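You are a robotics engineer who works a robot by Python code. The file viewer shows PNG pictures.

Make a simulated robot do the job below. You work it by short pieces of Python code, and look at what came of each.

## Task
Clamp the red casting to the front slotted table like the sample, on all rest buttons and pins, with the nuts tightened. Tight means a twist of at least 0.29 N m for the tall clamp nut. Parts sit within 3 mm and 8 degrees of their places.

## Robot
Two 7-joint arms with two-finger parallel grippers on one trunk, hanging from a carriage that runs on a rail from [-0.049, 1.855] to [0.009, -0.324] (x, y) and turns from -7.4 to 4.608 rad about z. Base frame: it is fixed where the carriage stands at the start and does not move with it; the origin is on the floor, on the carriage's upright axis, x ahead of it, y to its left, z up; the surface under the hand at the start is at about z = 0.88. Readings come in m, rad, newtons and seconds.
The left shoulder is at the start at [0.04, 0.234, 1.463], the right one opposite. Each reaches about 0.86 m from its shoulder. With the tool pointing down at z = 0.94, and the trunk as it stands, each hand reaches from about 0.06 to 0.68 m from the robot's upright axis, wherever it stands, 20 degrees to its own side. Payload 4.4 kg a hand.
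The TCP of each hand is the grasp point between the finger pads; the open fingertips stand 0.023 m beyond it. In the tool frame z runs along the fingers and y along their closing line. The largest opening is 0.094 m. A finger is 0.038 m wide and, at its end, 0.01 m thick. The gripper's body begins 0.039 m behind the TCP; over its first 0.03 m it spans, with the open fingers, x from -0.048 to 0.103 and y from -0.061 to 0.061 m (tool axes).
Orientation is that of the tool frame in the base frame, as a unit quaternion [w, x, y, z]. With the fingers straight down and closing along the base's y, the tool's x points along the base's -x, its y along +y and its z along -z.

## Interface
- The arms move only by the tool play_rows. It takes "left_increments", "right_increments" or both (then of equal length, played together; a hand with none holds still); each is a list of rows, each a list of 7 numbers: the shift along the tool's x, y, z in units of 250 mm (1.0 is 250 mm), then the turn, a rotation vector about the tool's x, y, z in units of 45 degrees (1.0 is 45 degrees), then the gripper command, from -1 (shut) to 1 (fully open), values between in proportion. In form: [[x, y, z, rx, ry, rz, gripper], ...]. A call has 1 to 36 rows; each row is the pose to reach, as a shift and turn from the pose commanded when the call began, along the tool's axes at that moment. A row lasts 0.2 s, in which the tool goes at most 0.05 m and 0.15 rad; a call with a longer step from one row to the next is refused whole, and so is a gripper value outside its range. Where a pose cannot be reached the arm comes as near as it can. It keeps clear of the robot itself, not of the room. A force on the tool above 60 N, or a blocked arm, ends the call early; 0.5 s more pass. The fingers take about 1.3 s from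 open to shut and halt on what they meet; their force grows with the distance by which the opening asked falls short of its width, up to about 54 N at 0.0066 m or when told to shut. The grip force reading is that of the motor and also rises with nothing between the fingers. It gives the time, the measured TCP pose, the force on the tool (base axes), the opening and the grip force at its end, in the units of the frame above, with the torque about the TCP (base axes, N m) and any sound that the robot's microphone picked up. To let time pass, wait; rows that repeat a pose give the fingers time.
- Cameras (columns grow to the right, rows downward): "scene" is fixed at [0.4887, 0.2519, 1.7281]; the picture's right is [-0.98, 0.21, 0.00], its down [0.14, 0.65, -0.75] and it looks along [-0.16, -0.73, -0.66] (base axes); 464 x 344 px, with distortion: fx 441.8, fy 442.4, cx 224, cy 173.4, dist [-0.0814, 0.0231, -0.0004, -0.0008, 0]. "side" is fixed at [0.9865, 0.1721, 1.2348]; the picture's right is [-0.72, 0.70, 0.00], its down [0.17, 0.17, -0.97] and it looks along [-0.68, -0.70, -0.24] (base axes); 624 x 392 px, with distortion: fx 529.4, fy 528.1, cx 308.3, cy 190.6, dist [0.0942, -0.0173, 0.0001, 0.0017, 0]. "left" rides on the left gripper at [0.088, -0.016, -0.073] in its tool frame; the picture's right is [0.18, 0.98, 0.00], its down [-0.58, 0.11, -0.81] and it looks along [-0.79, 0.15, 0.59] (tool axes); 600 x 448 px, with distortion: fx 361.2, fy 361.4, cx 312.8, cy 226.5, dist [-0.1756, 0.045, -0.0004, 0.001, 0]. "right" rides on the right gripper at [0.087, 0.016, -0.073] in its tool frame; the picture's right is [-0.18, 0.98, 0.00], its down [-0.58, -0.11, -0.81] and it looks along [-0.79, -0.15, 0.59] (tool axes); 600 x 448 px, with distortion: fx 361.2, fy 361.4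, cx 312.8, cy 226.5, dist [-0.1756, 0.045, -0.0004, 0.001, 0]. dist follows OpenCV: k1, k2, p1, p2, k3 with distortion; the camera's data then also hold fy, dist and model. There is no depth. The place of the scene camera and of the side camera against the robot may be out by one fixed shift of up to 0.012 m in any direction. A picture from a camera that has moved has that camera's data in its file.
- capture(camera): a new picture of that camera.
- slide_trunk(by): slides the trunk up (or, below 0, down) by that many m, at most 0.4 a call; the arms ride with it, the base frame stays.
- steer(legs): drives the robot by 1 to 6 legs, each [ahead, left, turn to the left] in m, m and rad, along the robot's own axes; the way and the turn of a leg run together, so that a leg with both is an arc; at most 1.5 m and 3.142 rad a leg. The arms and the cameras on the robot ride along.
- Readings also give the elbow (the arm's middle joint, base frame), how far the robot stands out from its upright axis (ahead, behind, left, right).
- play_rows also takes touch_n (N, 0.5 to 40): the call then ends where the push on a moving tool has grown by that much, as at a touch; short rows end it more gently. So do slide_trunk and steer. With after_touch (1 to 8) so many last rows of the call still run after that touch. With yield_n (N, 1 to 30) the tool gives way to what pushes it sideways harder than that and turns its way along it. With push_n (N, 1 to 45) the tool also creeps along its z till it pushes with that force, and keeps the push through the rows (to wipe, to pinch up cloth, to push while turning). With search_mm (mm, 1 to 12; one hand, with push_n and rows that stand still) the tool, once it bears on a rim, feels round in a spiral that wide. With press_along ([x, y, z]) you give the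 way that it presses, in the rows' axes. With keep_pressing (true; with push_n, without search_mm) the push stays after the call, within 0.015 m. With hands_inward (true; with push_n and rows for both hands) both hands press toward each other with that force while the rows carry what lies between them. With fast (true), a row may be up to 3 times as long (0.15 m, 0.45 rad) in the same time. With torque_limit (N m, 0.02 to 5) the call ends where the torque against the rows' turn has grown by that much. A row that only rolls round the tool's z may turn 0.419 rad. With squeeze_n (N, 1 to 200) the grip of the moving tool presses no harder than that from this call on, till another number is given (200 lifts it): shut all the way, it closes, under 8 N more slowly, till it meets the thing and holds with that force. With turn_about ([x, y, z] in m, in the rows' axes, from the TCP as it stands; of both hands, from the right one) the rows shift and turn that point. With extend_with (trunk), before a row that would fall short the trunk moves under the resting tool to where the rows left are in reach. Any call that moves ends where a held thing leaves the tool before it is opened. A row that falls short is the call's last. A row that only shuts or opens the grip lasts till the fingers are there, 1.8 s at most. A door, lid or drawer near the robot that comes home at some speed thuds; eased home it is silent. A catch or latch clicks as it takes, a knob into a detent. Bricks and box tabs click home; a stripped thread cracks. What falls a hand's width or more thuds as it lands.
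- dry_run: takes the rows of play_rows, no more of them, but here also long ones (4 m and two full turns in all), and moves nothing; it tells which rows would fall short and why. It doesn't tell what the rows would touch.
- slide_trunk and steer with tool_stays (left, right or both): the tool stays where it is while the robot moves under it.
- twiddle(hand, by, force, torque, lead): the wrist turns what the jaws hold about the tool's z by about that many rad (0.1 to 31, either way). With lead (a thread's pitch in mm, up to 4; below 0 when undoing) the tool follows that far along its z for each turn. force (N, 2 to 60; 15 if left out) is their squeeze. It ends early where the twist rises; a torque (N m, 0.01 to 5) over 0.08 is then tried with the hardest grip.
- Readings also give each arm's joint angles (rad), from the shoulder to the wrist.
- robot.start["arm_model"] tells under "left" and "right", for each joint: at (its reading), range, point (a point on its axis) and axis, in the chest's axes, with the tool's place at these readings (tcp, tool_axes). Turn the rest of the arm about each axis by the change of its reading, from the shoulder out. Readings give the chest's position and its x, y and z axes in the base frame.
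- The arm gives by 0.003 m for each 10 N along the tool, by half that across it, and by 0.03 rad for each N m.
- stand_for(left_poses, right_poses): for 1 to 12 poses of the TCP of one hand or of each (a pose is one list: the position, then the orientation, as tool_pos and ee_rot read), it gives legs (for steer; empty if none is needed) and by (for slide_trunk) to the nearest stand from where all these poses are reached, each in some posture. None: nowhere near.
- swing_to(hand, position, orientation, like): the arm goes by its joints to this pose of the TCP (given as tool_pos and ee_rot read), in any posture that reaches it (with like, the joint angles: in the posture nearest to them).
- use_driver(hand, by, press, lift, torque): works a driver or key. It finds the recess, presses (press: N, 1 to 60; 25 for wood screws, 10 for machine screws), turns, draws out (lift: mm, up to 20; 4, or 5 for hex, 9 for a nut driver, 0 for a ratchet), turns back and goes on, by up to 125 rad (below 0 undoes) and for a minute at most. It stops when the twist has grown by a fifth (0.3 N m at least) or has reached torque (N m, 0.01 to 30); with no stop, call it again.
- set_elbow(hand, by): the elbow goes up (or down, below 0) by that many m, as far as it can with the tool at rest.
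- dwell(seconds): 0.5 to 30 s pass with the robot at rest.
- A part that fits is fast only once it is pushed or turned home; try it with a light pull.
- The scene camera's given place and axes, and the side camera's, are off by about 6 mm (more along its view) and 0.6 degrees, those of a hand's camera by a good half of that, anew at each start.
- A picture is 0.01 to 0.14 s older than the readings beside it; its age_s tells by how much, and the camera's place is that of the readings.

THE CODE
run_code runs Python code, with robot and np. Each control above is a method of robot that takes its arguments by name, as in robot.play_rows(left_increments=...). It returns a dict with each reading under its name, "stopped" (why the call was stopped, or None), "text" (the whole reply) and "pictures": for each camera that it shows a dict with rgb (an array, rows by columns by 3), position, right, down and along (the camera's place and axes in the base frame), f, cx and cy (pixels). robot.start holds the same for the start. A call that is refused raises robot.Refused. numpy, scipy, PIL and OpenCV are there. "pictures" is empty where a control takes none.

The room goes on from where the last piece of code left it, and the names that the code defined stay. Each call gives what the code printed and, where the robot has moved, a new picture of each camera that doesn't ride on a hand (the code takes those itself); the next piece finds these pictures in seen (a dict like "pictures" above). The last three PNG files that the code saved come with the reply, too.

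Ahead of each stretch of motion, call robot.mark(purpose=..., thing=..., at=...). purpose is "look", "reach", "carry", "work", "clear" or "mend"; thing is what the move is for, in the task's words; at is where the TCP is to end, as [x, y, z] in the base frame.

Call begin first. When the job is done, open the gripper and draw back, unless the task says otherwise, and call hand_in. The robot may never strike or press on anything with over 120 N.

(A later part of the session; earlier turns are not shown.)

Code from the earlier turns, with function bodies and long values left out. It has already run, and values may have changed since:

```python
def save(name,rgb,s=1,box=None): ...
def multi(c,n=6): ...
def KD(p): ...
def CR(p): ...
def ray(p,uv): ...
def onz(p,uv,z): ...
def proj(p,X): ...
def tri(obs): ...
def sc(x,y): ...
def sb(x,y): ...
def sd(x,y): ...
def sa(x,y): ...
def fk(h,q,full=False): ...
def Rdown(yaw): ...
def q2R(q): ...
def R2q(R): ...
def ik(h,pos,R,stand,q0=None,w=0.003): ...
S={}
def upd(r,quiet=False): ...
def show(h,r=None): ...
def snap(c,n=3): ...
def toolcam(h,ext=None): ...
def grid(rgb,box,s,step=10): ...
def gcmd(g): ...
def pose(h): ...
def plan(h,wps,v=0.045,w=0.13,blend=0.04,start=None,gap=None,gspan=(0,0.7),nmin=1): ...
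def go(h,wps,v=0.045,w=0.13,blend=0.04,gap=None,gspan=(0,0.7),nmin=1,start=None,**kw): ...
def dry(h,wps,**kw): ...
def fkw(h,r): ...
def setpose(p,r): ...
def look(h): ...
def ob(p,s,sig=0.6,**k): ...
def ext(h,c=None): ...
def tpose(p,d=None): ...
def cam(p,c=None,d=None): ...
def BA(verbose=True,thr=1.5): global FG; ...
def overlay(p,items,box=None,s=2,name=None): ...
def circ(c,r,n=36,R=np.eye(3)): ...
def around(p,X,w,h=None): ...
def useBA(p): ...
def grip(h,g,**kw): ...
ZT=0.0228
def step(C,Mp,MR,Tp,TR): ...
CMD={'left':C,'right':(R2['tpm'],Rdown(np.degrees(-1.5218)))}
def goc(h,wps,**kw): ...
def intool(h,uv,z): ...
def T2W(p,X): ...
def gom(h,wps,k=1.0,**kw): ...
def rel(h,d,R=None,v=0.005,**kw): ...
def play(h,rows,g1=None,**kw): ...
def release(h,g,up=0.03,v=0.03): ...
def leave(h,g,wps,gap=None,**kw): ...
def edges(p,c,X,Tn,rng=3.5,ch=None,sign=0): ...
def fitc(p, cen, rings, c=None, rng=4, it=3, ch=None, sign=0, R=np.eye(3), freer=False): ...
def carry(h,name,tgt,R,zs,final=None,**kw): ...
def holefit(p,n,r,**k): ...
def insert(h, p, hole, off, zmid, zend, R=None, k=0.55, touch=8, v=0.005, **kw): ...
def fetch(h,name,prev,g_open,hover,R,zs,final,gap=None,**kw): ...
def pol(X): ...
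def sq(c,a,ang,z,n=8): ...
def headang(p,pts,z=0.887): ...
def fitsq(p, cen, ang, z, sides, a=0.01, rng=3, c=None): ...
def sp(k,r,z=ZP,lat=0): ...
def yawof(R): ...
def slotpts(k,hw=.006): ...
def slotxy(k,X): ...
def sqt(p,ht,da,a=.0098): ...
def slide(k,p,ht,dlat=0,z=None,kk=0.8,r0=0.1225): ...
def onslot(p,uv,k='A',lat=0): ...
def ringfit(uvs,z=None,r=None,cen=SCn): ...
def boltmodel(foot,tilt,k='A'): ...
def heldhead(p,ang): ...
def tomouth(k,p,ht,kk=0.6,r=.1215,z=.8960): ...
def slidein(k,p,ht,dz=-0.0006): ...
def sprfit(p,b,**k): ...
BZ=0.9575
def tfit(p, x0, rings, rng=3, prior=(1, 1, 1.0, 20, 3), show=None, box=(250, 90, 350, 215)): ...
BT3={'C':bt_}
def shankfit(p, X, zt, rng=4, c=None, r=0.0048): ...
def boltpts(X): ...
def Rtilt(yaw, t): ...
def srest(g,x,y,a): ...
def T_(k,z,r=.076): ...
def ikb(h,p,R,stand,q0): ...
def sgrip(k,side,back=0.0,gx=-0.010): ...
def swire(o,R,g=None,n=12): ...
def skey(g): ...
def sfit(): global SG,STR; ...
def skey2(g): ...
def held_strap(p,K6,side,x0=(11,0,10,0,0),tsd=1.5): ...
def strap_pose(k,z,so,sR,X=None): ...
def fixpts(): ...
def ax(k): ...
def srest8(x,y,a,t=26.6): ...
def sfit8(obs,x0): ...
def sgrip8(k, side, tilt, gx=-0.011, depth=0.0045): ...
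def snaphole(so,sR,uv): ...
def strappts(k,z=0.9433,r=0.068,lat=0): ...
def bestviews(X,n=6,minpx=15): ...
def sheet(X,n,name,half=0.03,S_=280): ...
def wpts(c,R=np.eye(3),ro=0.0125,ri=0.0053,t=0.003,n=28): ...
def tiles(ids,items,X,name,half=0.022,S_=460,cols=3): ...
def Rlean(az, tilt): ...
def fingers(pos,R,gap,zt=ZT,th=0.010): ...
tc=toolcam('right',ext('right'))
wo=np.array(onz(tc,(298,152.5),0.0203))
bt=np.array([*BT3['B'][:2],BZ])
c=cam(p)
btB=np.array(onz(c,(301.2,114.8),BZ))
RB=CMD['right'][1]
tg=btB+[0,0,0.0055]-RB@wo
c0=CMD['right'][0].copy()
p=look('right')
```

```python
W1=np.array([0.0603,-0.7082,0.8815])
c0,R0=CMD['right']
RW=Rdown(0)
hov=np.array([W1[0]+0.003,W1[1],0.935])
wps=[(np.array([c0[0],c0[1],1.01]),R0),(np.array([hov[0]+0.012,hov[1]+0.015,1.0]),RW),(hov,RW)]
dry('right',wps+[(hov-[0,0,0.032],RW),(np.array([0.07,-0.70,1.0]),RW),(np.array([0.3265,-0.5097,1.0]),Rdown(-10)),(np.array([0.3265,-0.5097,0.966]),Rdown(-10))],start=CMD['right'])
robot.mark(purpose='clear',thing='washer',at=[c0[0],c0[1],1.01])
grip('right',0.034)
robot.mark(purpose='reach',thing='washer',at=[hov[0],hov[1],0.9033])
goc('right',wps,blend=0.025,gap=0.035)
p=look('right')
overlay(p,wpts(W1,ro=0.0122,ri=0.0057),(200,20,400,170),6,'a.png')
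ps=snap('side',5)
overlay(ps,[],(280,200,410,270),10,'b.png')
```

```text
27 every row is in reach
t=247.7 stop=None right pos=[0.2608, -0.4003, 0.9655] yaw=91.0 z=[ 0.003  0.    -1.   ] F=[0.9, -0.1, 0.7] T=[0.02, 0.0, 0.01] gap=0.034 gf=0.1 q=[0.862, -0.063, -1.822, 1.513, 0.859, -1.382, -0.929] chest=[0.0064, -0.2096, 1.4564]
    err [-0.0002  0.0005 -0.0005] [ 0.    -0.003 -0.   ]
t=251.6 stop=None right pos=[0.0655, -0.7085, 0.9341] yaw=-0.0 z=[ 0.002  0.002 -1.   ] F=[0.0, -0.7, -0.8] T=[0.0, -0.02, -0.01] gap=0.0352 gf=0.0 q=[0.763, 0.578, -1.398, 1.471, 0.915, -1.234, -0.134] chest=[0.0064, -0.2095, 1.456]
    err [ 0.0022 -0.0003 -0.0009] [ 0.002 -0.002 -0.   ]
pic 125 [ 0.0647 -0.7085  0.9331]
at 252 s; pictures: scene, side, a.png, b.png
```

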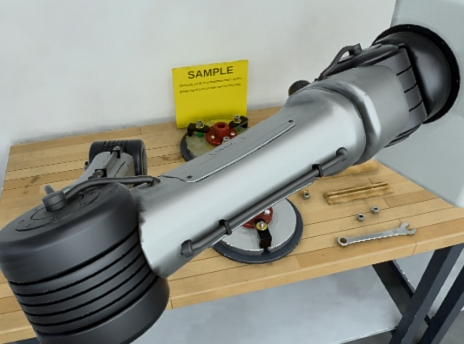

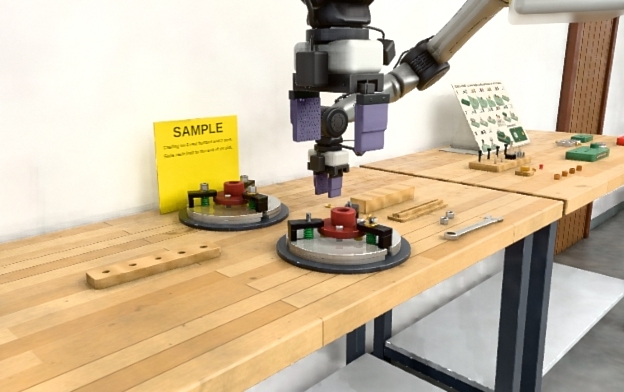

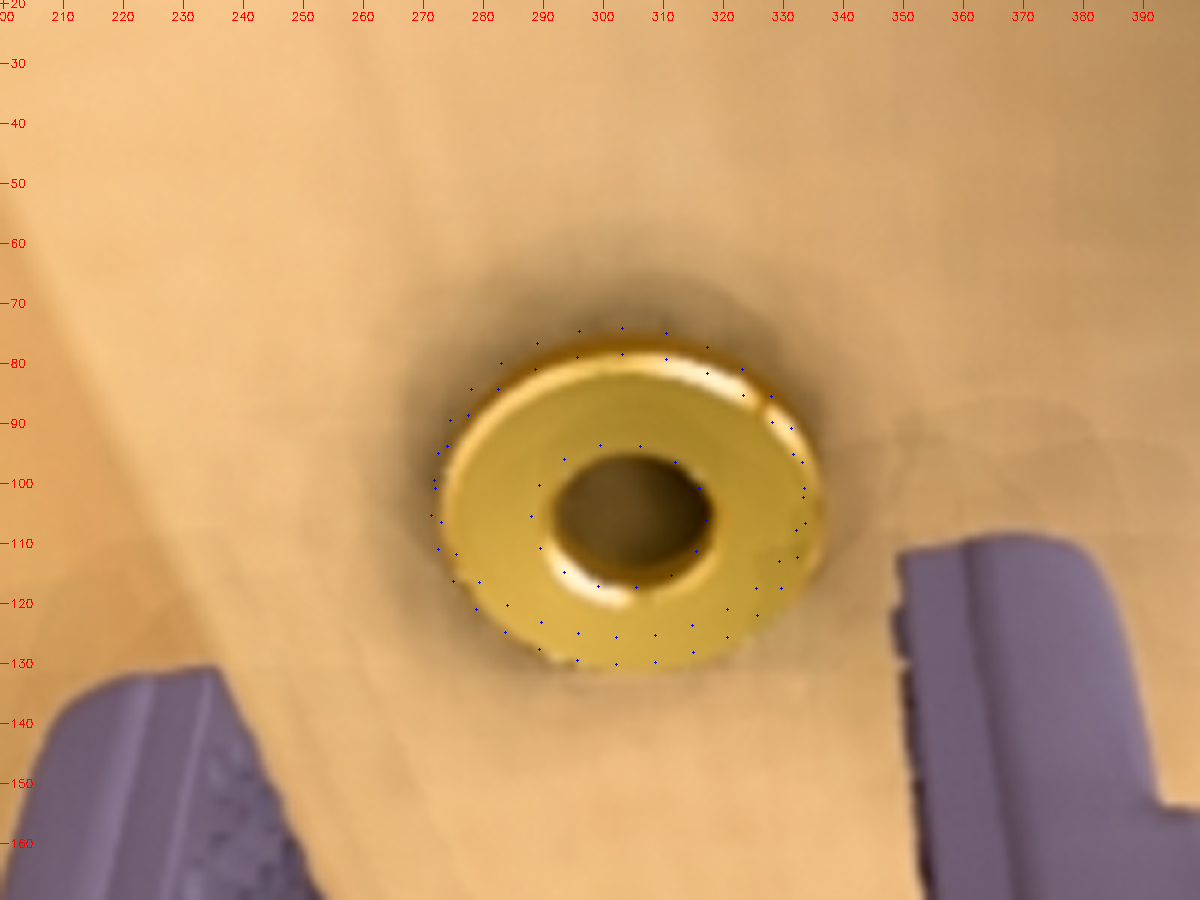

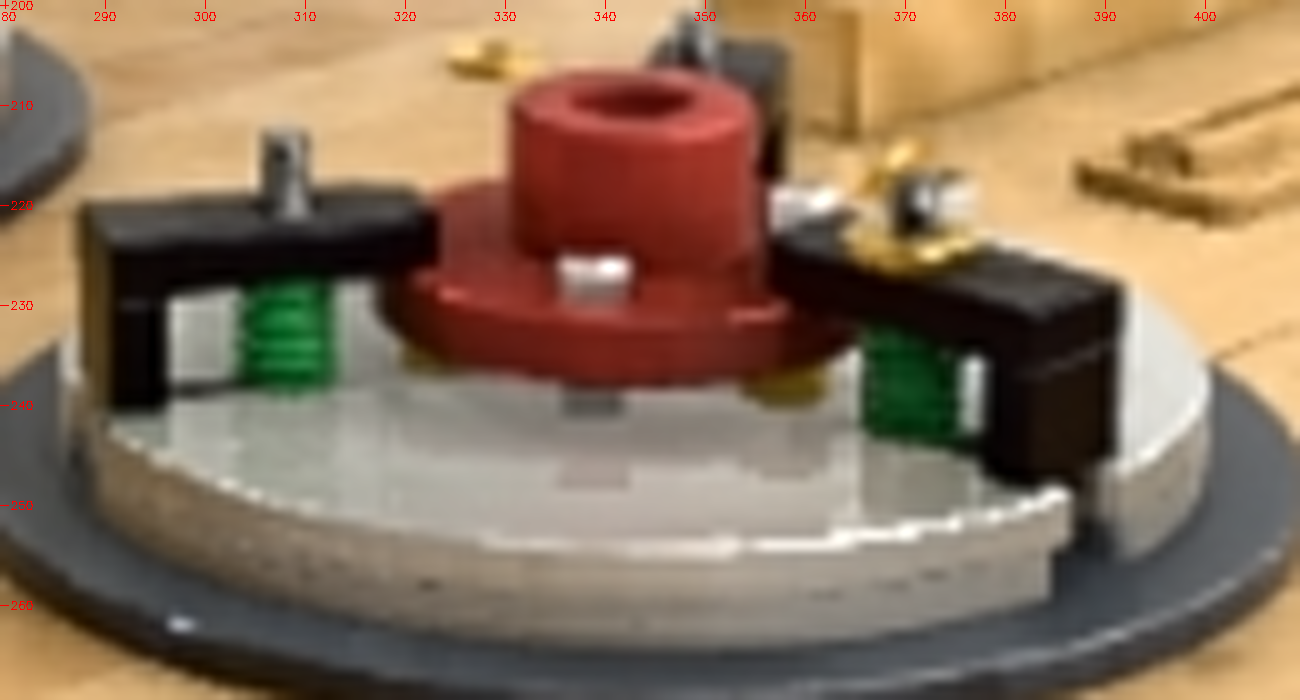

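```python
c=cam(p)
W1=np.array(onz(c,(305,106.6),0.883)); print(W1)
tg=np.array([W1[0]+0.004,W1[1],0.9030])
robot.mark(purpose='reach',thing='washer',at=tg.tolist())
gom('right',[(tg+[0,0,0.02],None),(tg+[0,0,0.004],None),(tg,None)],k=0.3,v=0.005,blend=0.002,touch_n=4)
p=look('right')
overlay(p,wpts(W1-[0,0,0.0015],ro=0.0122,ri=0.0057),(200,90,400,240),6,'a.png')
print(S['right_tool_pos'],p['tpm'])
if max(S['right_tool_pos'][2],p['tpm'][2])<0.9042:
    grip('right',0.0,squeeze_n=25)
    p=look('right')
    overlay(p,wpts(W1-[0,0,0.0015],ro=0.0122,ri=0.0057),(200,90,400,240),6,'b.png')
```

```text
[ 0.0608 -0.7074  0.883 ]
t=253.7 stop=None right pos=[0.0631, -0.7092, 0.9026] yaw=-0.0 z=[ 0.002  0.002 -1.   ] F=[0.8, -0.2, -0.8] T=[0.03, -0.04, -0.01] gap=0.0352 gf=0.1 q=[0.733, 0.541, -1.405, 1.379, 0.899, -1.175, -0.166] chest=[0.0064, -0.2096, 1.456]
    err [-0.0013 -0.0019 -0.001 ] [ 0.002 -0.002 -0.   ]
pic 127 [ 0.0637 -0.7085  0.9035]
[0.0631, -0.7092, 0.9026] [ 0.0637 -0.7085  0.9035]
t=254.9 stop=None right pos=[0.0632, -0.7091, 0.9025] yaw=-0.0 z=[ 0.002  0.002 -1.   ] F=[0.1, 0.1, 0.1] T=[0.01, 0.02, 0.03] gap=0.024 gf=23.7 q=[0.733, 0.539, -1.405, 1.377, 0.899, -1.175, -0.168] chest=[0.0064, -0.2096, 1.456]
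    err [-0.0012 -0.0018 -0.0011] [ 0.002 -0.002 -0.   ]
pic 128 [ 0.0639 -0.7084  0.9033]
at 255 s; pictures: scene, side, a.png, b.png
```

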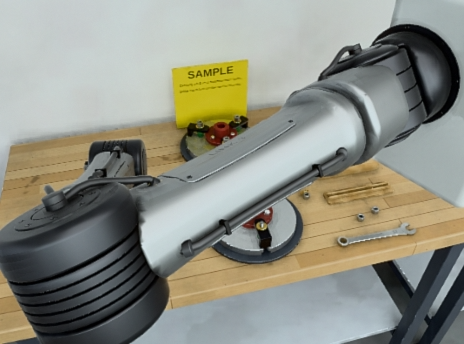

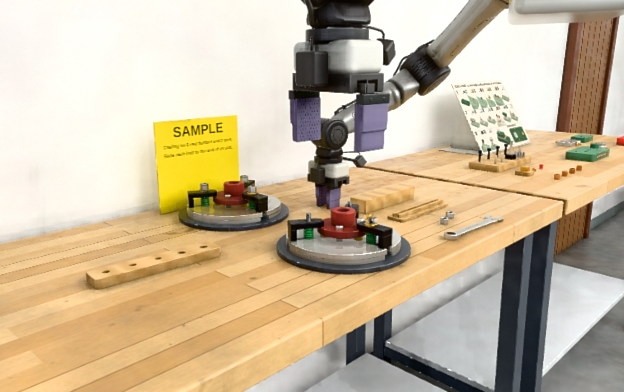

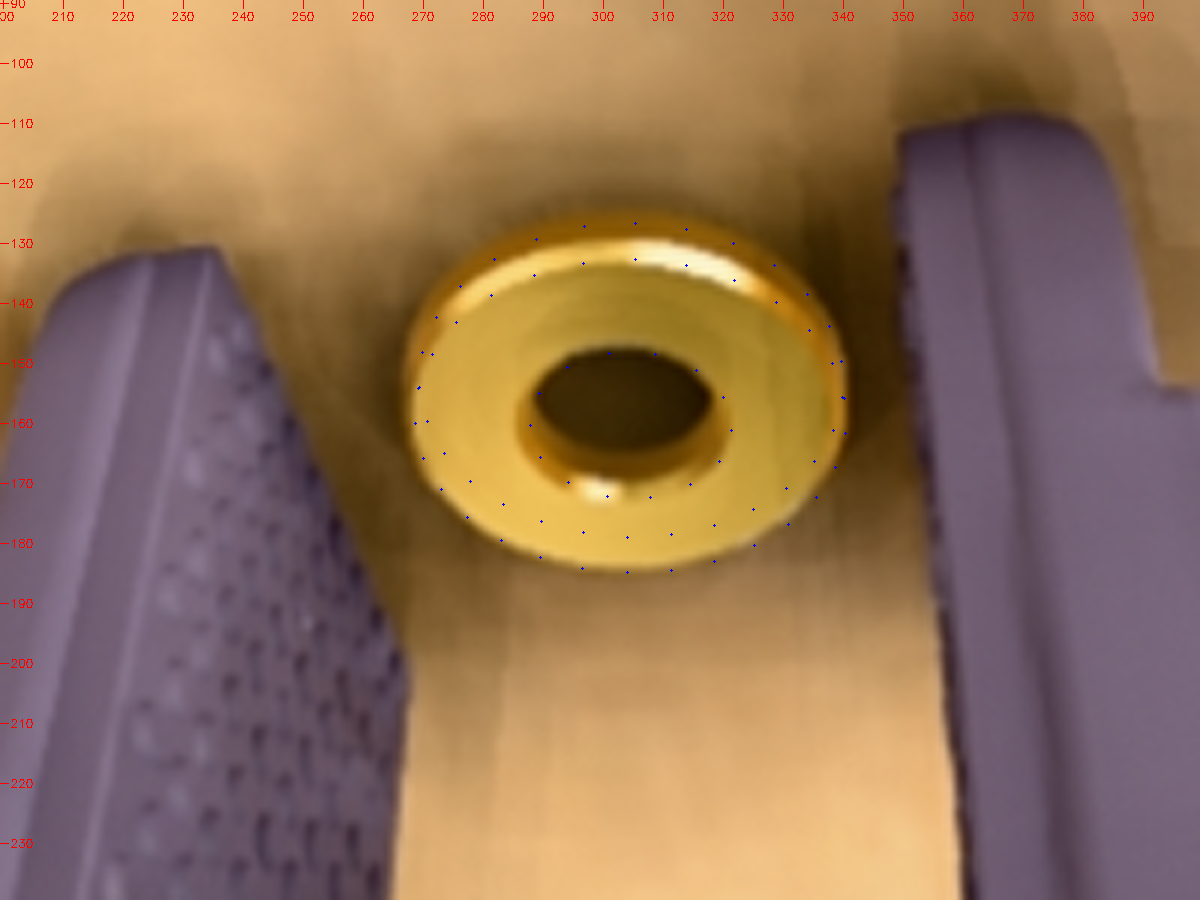

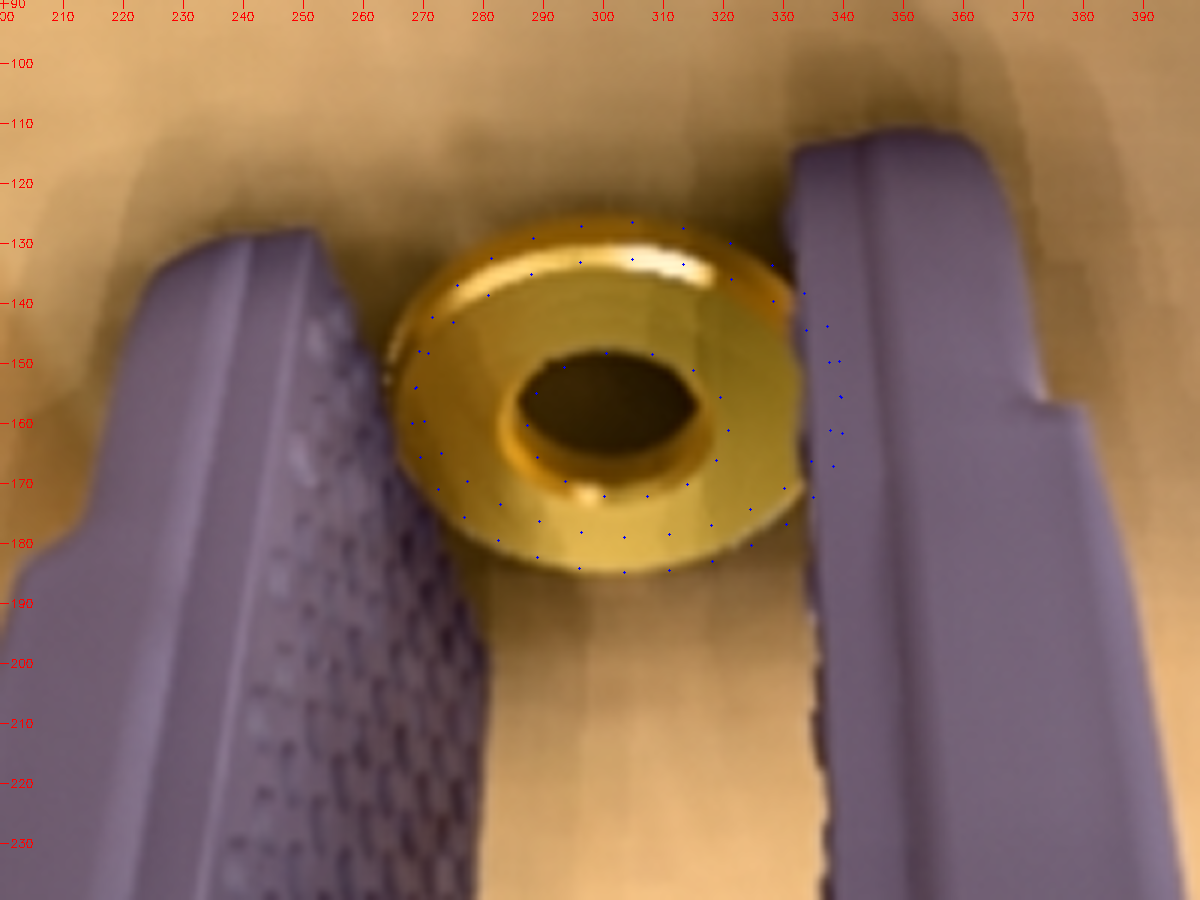

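```python
wo=np.array(onz(tc,(300.7,160.3),0.0200)); print(wo)
RA=Rdown(-15)
bt=np.array([*BT3['A'][:2],BZ]); print(bt)
tg=bt+[0,0,0.027]-RA@wo
robot.mark(purpose='carry',thing='washer',at=(np.array([*bt[:2],0.946])-RA@wo).tolist())
c0=CMD['right'][0]
goc('right',[(c0+[0,0,0.05],None),(np.array([0.15,-0.64,1.015]),None),(tg+[-0.012,-0.010,0.008],RA),(tg,RA)],blend=0.025,v=0.04)
p=look('right')
overlay(p,[circ(bt,0.0042,16),circ(bt-[0,0,0.0142],0.0055,16),circ(T2W(p,wo),0.012,24),circ(T2W(p,wo),0.0058,16)],(220,40,380,190),7,'a.png')
```

```text
[ 0.0039 -0.      0.02  ]
[ 0.3237 -0.5098  0.9575]
t=257.7 stop=None right pos=[0.3245, -0.5097, 1.0006] yaw=-15.1 z=[ 0.002 -0.002 -1.   ] F=[-0.1, 0.3, 0.1] T=[0.0, -0.01, -0.03] gap=0.024 gf=22.9 q=[0.796, -0.099, -1.41, 1.25, 0.766, -1.522, 0.482] chest=[0.0064, -0.2096, 1.4565]
    err [-0.0029  0.0011 -0.0039] [-0.002 -0.002 -0.001]
pic 129 [ 0.3248 -0.5095  1.001 ]
at 258 s; pictures: scene, side, a.png
```

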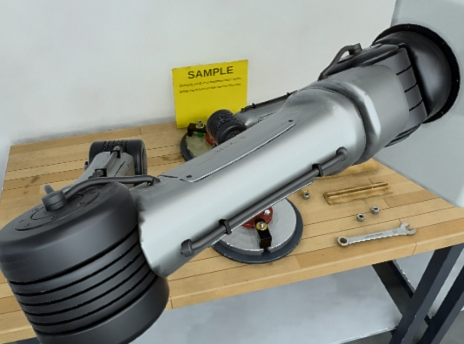

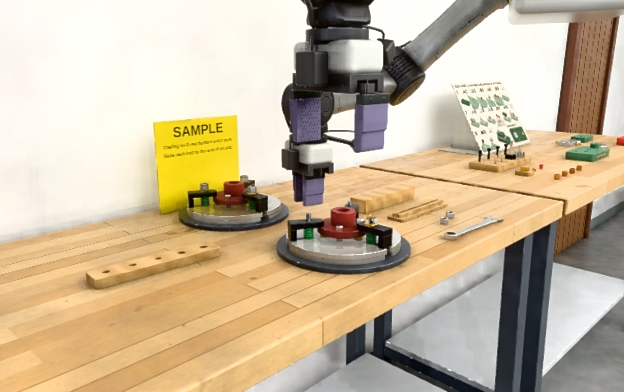

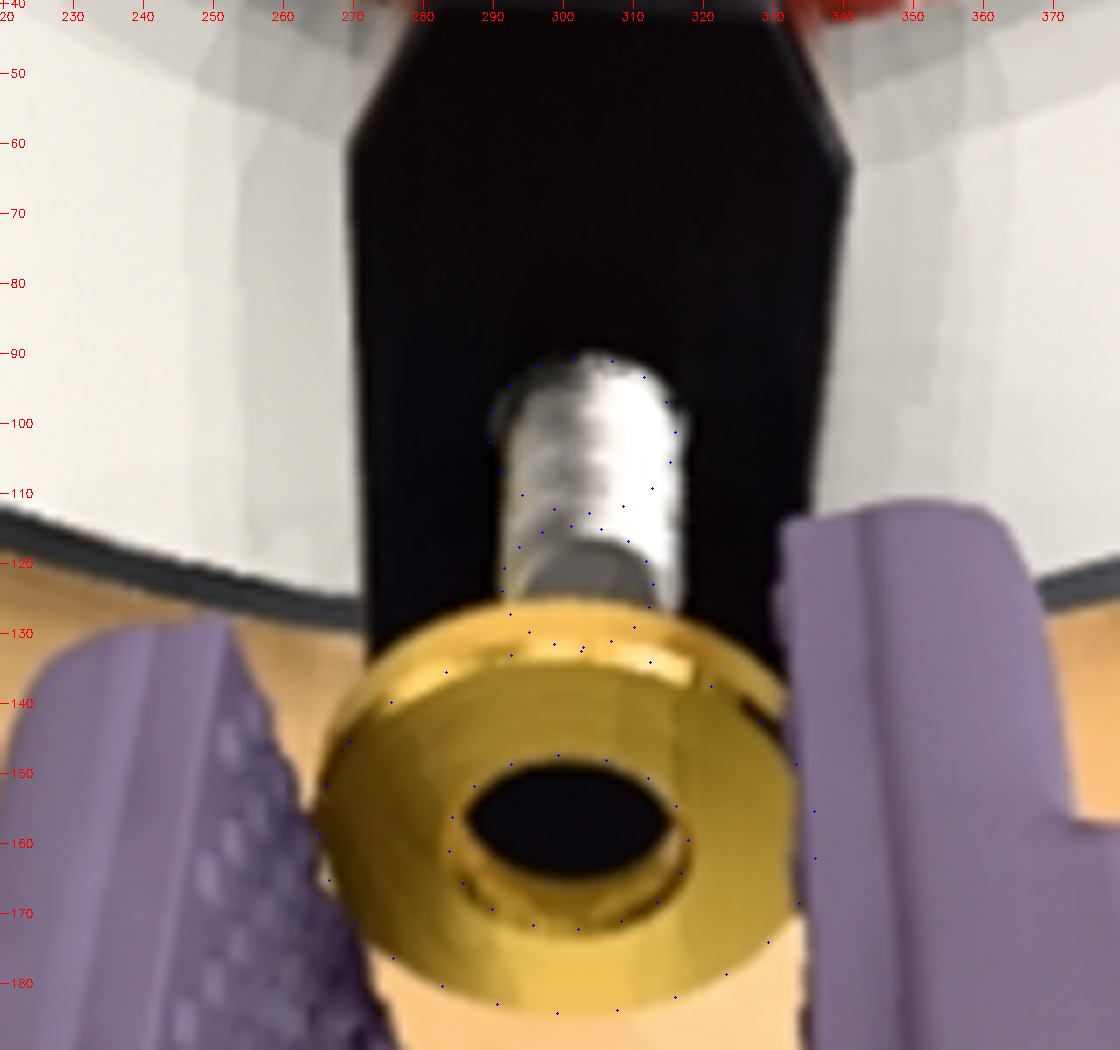

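```python
c=cam(p)
btA=np.array(onz(c,(304.0,124.8),BZ)); print(btA, slotxy('A',btA))
RA=CMD['right'][1]
tg=btA+[0,0,0.0060]-RA@wo
gom('right',[(tg+[0,0,0.006],None),(tg,None)],k=0.4,v=0.008,blend=0.002)
p=look('right')
print(T2W(p,wo)-btA)
overlay(p,[circ(btA,0.0042,16),circ(btA-[0,0,0.0142],0.0049,16),circ(T2W(p,wo),0.012,24),circ(T2W(p,wo),0.0058,16)],(220,60,380,190),7,'a.png')
```

```text
[ 0.3245 -0.5094  0.9575] [0.0698 0.0008 0.9575]
t=259.0 stop=None right pos=[0.3282, -0.511, 0.9847] yaw=-14.9 z=[ 0.002 -0.002 -1.   ] F=[1.1, 0.0, -0.3] T=[0.03, -0.02, -0.01] gap=0.024 gf=23.4 q=[0.782, -0.119, -1.417, 1.183, 0.754, -1.478, 0.456] chest=[0.0064, -0.2096, 1.4565]
    err [-0.0012 -0.0001 -0.0002] [-0.002 -0.002  0.001]
pic 130 [ 0.3283 -0.5106  0.9843]
[-0.     -0.0003  0.0068]
at 259 s; pictures: scene, side, a.png
```

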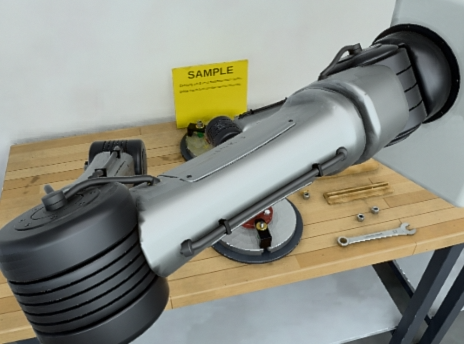

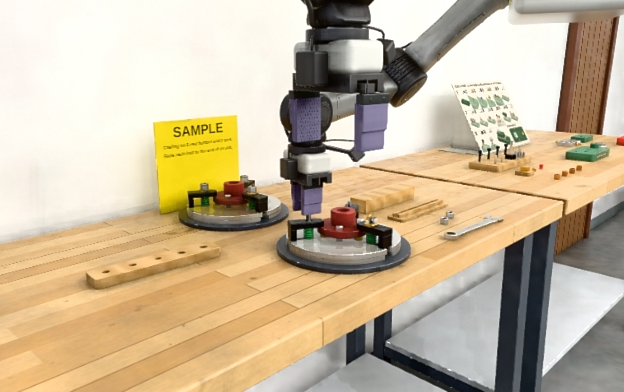

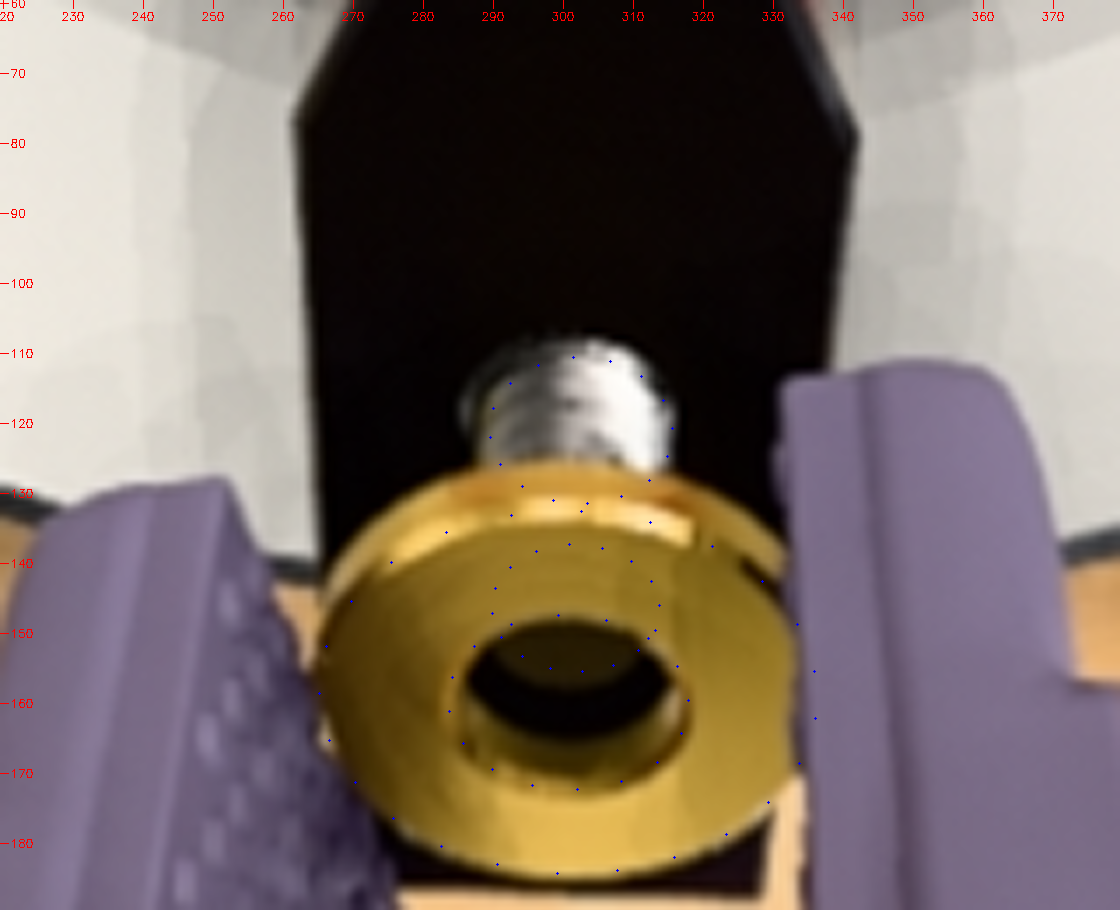

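```python
c0=CMD['right'][0].copy()
goc('right',[(c0+[0,0,-0.008],None),(np.array([c0[0]-0.0003,c0[1],0.9660]),None)],v=0.004,blend=0.001,touch_n=3)
p=look('right')
print(T2W(p,wo))
overlay(p,[circ(btA,0.0042,16),circ(T2W(p,wo),0.012,24)],(220,80,380,210),7,'a.png')
```

```text
t=261.1 stop=stopped in row 7 (right hand): the force on the tool changed by as much as was asked; the commanded pose now lies on the row's line, as far along as the tool got right pos=[0.3276, -0.5111, 0.9655] yaw=-14.9 z=[ 0.002 -0.    -1.   ] F=[-0.2, 0.9, 0.0] T=[-0.02, -0.03, -0.03] gap=0.024 gf=23.4 q=[0.764, -0.134, -1.424, 1.122, 0.742, -1.435, 0.431] chest=[0.0064, -0.2095, 1.4564]
    err [-0.0014 -0.0002  0.    ] [-0.    -0.002  0.001]
pic 131 [ 0.3282 -0.5108  0.9662]
[ 0.3245 -0.5098  0.9462]
at 261 s; pictures: scene, side, a.png
```

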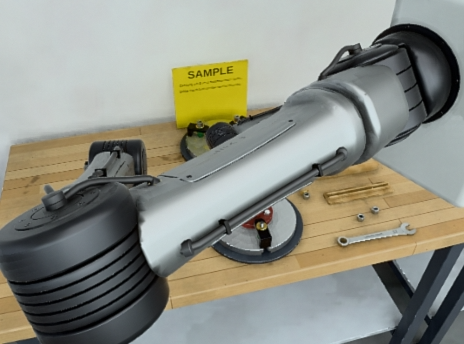

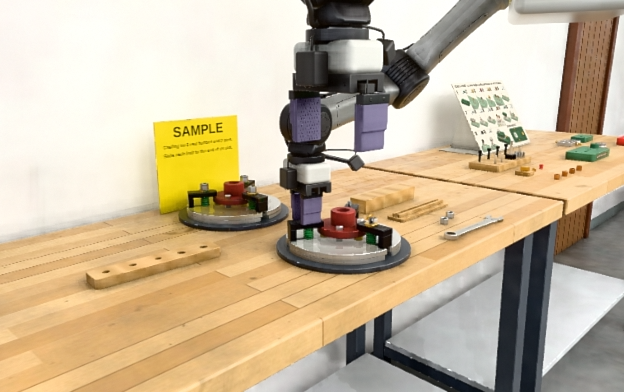

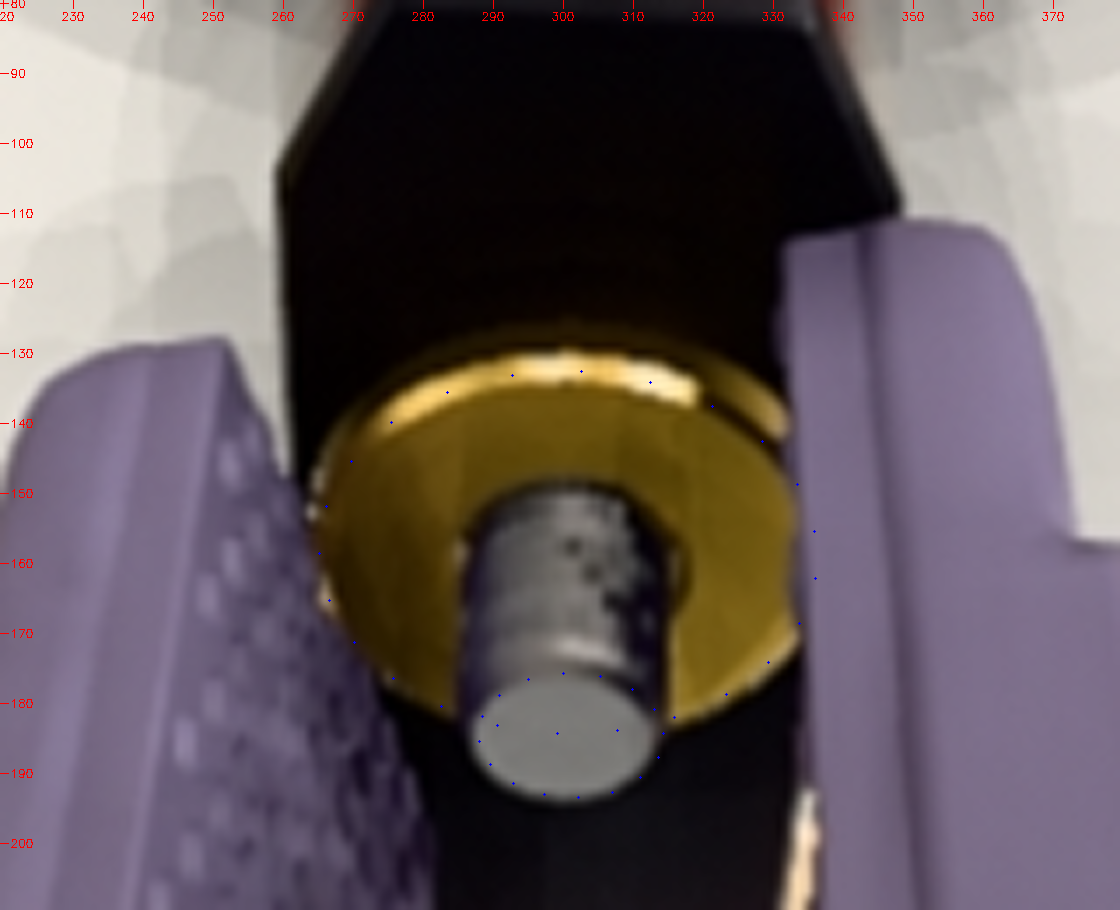

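```python
W3=np.array([0.0943,-0.5503,0.8905]); R3=Rlean(-79,56)
tiles([102,104,22,101,103,34],wpts(W3,R3,ro=0.0121,ri=0.0056),W3,'a.png')
a_=36
Rg=Rtilt(-79,a_); print(np.round(Rg,3))
d_=0.003; xw=-0.0060
pg=W3-Rg@np.array([xw,0,ZT-d_]); print(pg)
print('fingers zmin',fingers(pg,Rg,0.034)[:,2].min())
for x in (-0.048,-0.025,0.025,0.103):
    for y in (-0.061,0.061):
        print(x,y,np.round(pg+Rg@np.array([x,y,-0.039]),3),np.round(pg+Rg@np.array([x,y,-0.069]),3))
c0,R0=CMD['right']
Rp=Rtilt(-59,-20)
btC=np.array([*BT3['C'][:2],BZ])
pp=btC-Rp@np.array([xw,0,ZT-d_]); print(pp)
print(fingers(pp-[0,0,0.007],Rp,0.024).round(3)[[0,1,16,17,18,19,34,35]])
for x in (-0.048,0.103):
    for y in (-0.061,0.061):
        print(x,y,np.round(pp-[0,0,0.007]+Rp@np.array([x,y,-0.039]),3))
dry('right',[(np.array([c0[0],c0[1],1.01]),R0),(pg+[0.01,-0.01,0.10],Rg),(pg,Rg),(pg+[0,0,0.1],Rg),(pp+[0,0,0.03],Rp),(pp-[0,0,0.007],Rp)],start=CMD['right'])
```

```text
[[-0.154  0.982 -0.112]
 [ 0.794  0.191  0.577]
 [ 0.588  0.    -0.809]]
[ 0.0956 -0.557   0.91  ]
fingers zmin 0.880431740737073
-0.048 -0.061 [ 0.047 -0.629  0.913] [ 0.051 -0.647  0.938]
-0.048 0.061 [ 0.167 -0.606  0.913] [ 0.171 -0.623  0.938]
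-0.025 -0.061 [ 0.044 -0.611  0.927] [ 0.047 -0.628  0.951]
-0.025 0.061 [ 0.164 -0.588  0.927] [ 0.167 -0.605  0.951]
0.025 -0.061 [ 0.036 -0.571  0.956] [ 0.04  -0.589  0.981]
0.025 0.061 [ 0.156 -0.548  0.956] [ 0.159 -0.565  0.981]
0.103 -0.061 [ 0.024 -0.509  1.002] [ 0.028 -0.527  1.026]
0.103 0.061 [ 0.144 -0.486  1.002] [ 0.147 -0.503  1.026]
[ 0.1981 -0.5017  0.9741]
[[ 0.201 -0.53   0.952]
 [ 0.192 -0.535  0.952]
 [ 0.183 -0.499  0.939]
 [ 0.174 -0.504  0.939]
 [ 0.222 -0.518  0.952]
 [ 0.23  -0.512  0.952]
 [ 0.203 -0.487  0.939]
 [ 0.212 -0.482  0.939]]
-0.048 -0.061 [ 0.162 -0.56   1.02 ]
-0.048 0.061 [ 0.267 -0.498  1.02 ]
0.103 -0.061 [ 0.089 -0.439  0.968]
0.103 0.061 [ 0.194 -0.376  0.968]
25 every row is in reach
at 261 s; pictures: scene, side, a.png
```

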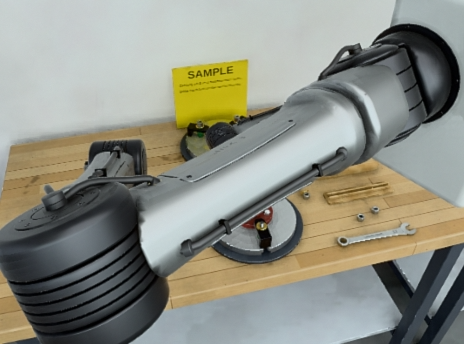

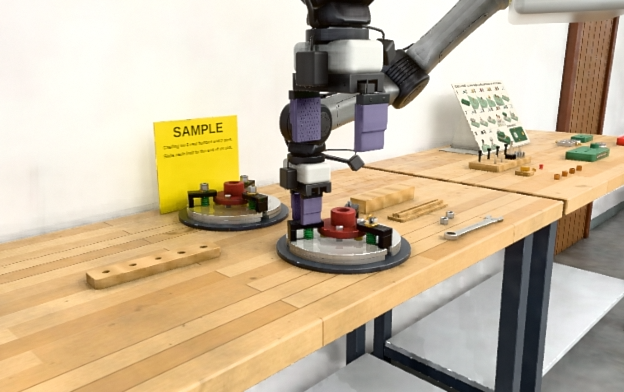

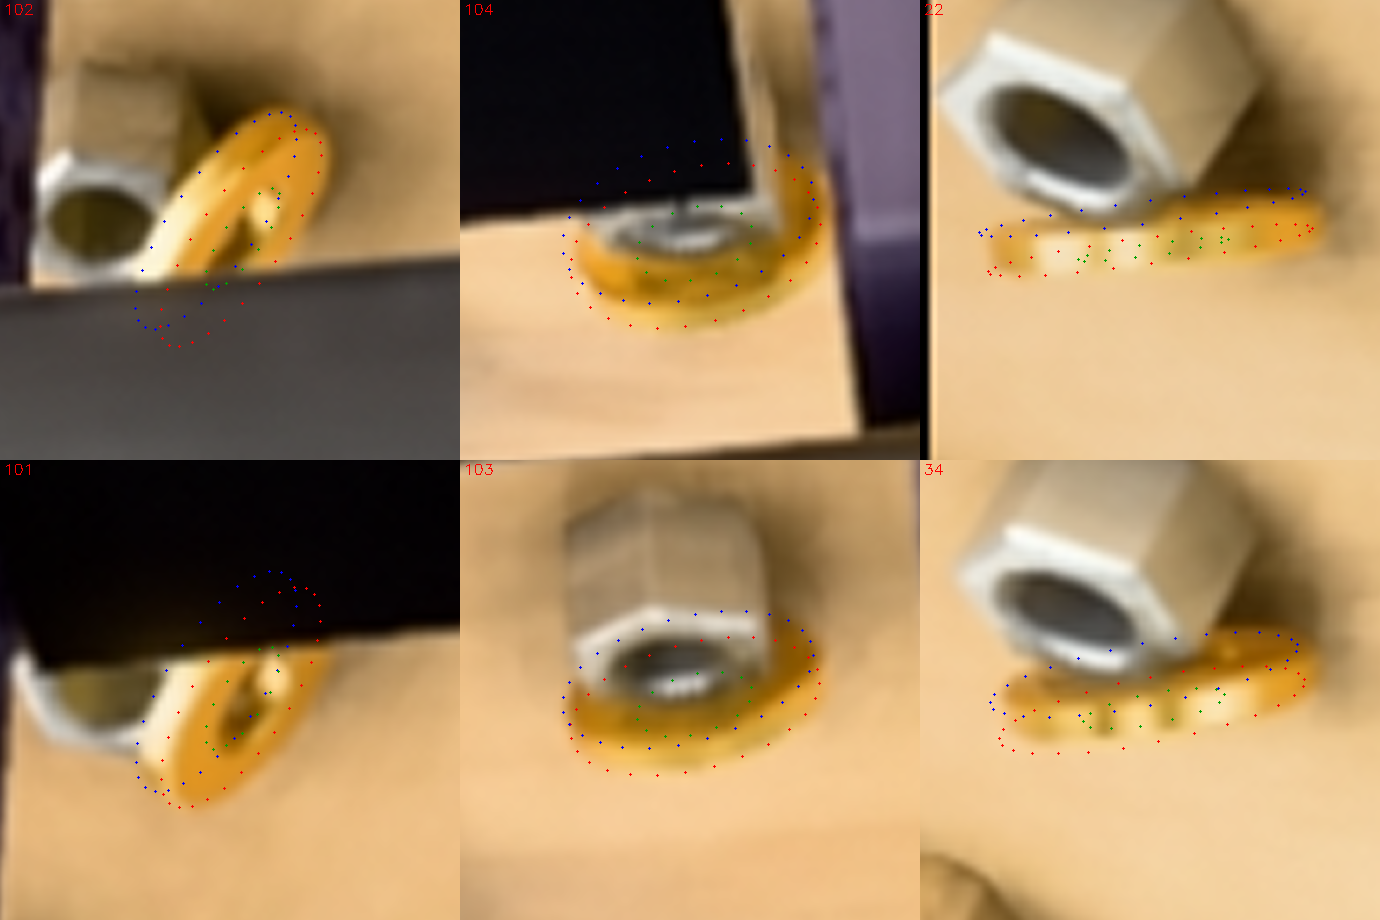

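```python
W3=np.array([0.0950,-0.5507,0.8905]); R3=Rlean(-78,55)
Rg=Rtilt(-78,34); d_=0.003; xw=-0.0058
pg=W3-Rg@np.array([xw,0,ZT-d_]); print(pg,fingers(pg,Rg,0.034)[:,2].min())
c0,R0=CMD['right']
robot.mark(purpose='clear',thing='washer',at=[c0[0],c0[1],1.01])
grip('right',0.034)
robot.mark(purpose='reach',thing='washer',at=pg.tolist())
goc('right',[(np.array([c0[0],c0[1],1.015]),R0),(np.array([pg[0]+0.015,pg[1],1.01]),Rg),(pg+[0,0,0.035],Rg)],blend=0.025,gap=0.036)
p=look('right')
overlay(p,wpts(W3,R3,ro=0.0121,ri=0.0056),(220,90,400,240),6,'a.png')
ps=snap('side',5)
overlay(ps,[],(280,130,440,270),8,'b.png')
```

```text
[ 0.0963 -0.5568  0.9102] 0.880631540956521
t=261.8 stop=None right pos=[0.3276, -0.5112, 0.9655] yaw=-14.9 z=[ 0.002 -0.    -1.   ] F=[0.5, 0.0, 1.0] T=[0.01, 0.0, -0.05] gap=0.034 gf=0.0 q=[0.764, -0.134, -1.424, 1.122, 0.742, -1.435, 0.431] chest=[0.0064, -0.2096, 1.4565]
    err [-0.0014 -0.0003  0.    ] [-0.    -0.002  0.001]
t=265.0 stop=None right pos=[0.0935, -0.5582, 0.9472] yaw=-78.0 z=[-0.118  0.548 -0.828] F=[0.0, 0.0, 0.5] T=[0.02, -0.01, 0.01] gap=0.035 gf=0.1 q=[0.518, 0.394, -1.103, 1.482, 1.194, -1.653, 1.182] chest=[0.0061, -0.2094, 1.4557]
    err [-0.0028 -0.0014  0.002 ] [0.001 0.001 0.001]
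pic 132 [ 0.0941 -0.5576  0.9472]
at 265 s; pictures: scene, side, a.png, b.png
```

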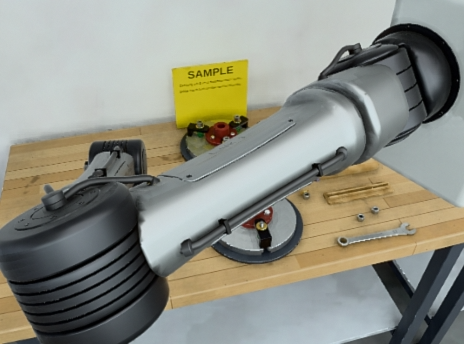

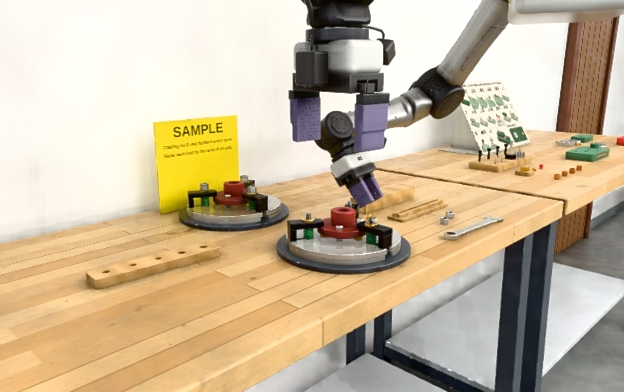

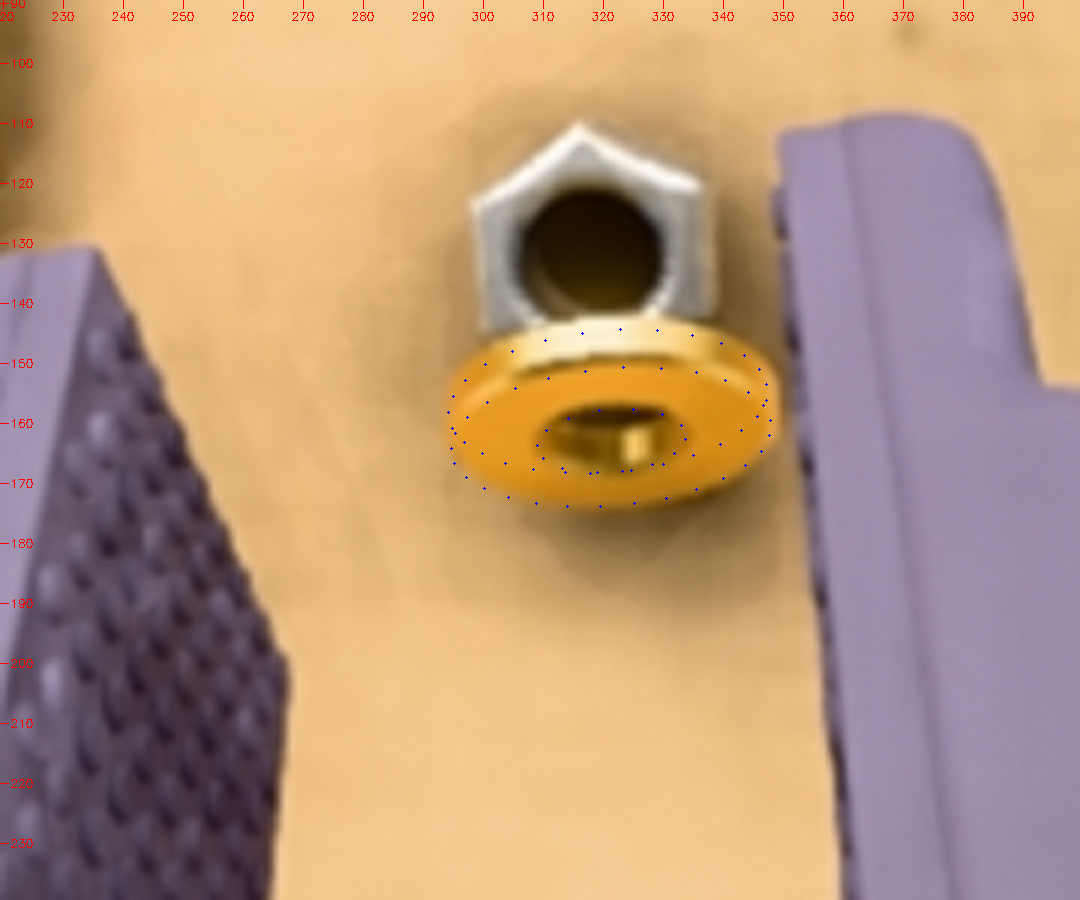

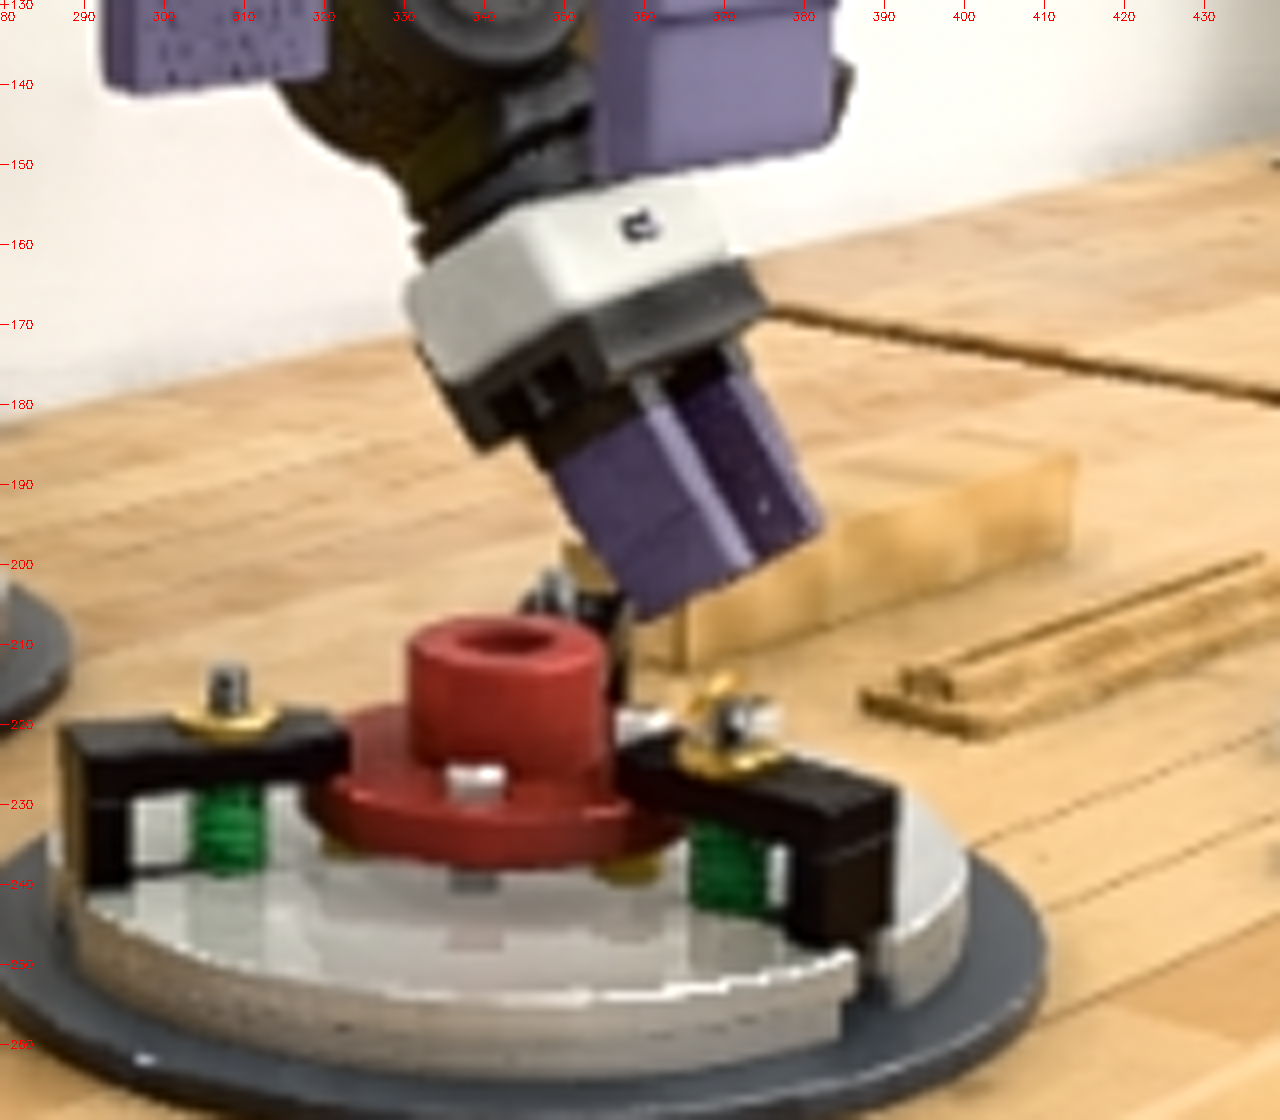

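```python
W3=np.array([0.0953,-0.5503,0.8904]); R3=Rlean(-80,53)
overlay(p,wpts(W3,R3,ro=0.0123,ri=0.0058),(280,100,360,190),12,'b.png')
Rg=Rtilt(-79.5,34)
pg=W3-Rg@np.array([xw,0,ZT-d_])+[0,0,0.0002]; print(pg,fingers(pg,Rg,0.034)[:,2].min())
gom('right',[(pg+[0,0,0.02],Rg),(pg+[0,0,0.005],Rg),(pg,Rg)],k=0.3,v=0.005,blend=0.002,touch_n=4)
p=look('right')
pm,Rm=tpose(p); print(Rm.T@(W3-pm))
overlay(p,wpts(W3,R3,ro=0.0123,ri=0.0058),(220,90,400,240),6,'a.png')
```

```text
[ 0.0964 -0.5565  0.9103] 0.880731540956521
t=267.3 stop=None right pos=[0.0968, -0.5563, 0.9101] yaw=-79.6 z=[-0.103  0.551 -0.828] F=[0.1, 0.4, -0.7] T=[-0.02, -0.03, 0.01] gap=0.035 gf=0.0 q=[0.497, 0.353, -1.114, 1.36, 1.162, -1.585, 1.124] chest=[0.0061, -0.2094, 1.4557]
    err [-0.0003 -0.0001  0.0005] [ 0.001  0.002 -0.001]
pic 134 [ 0.097  -0.5564  0.9096]
[-0.0056 -0.0005  0.0194]
at 267 s; pictures: scene, side, b.png, a.png
```

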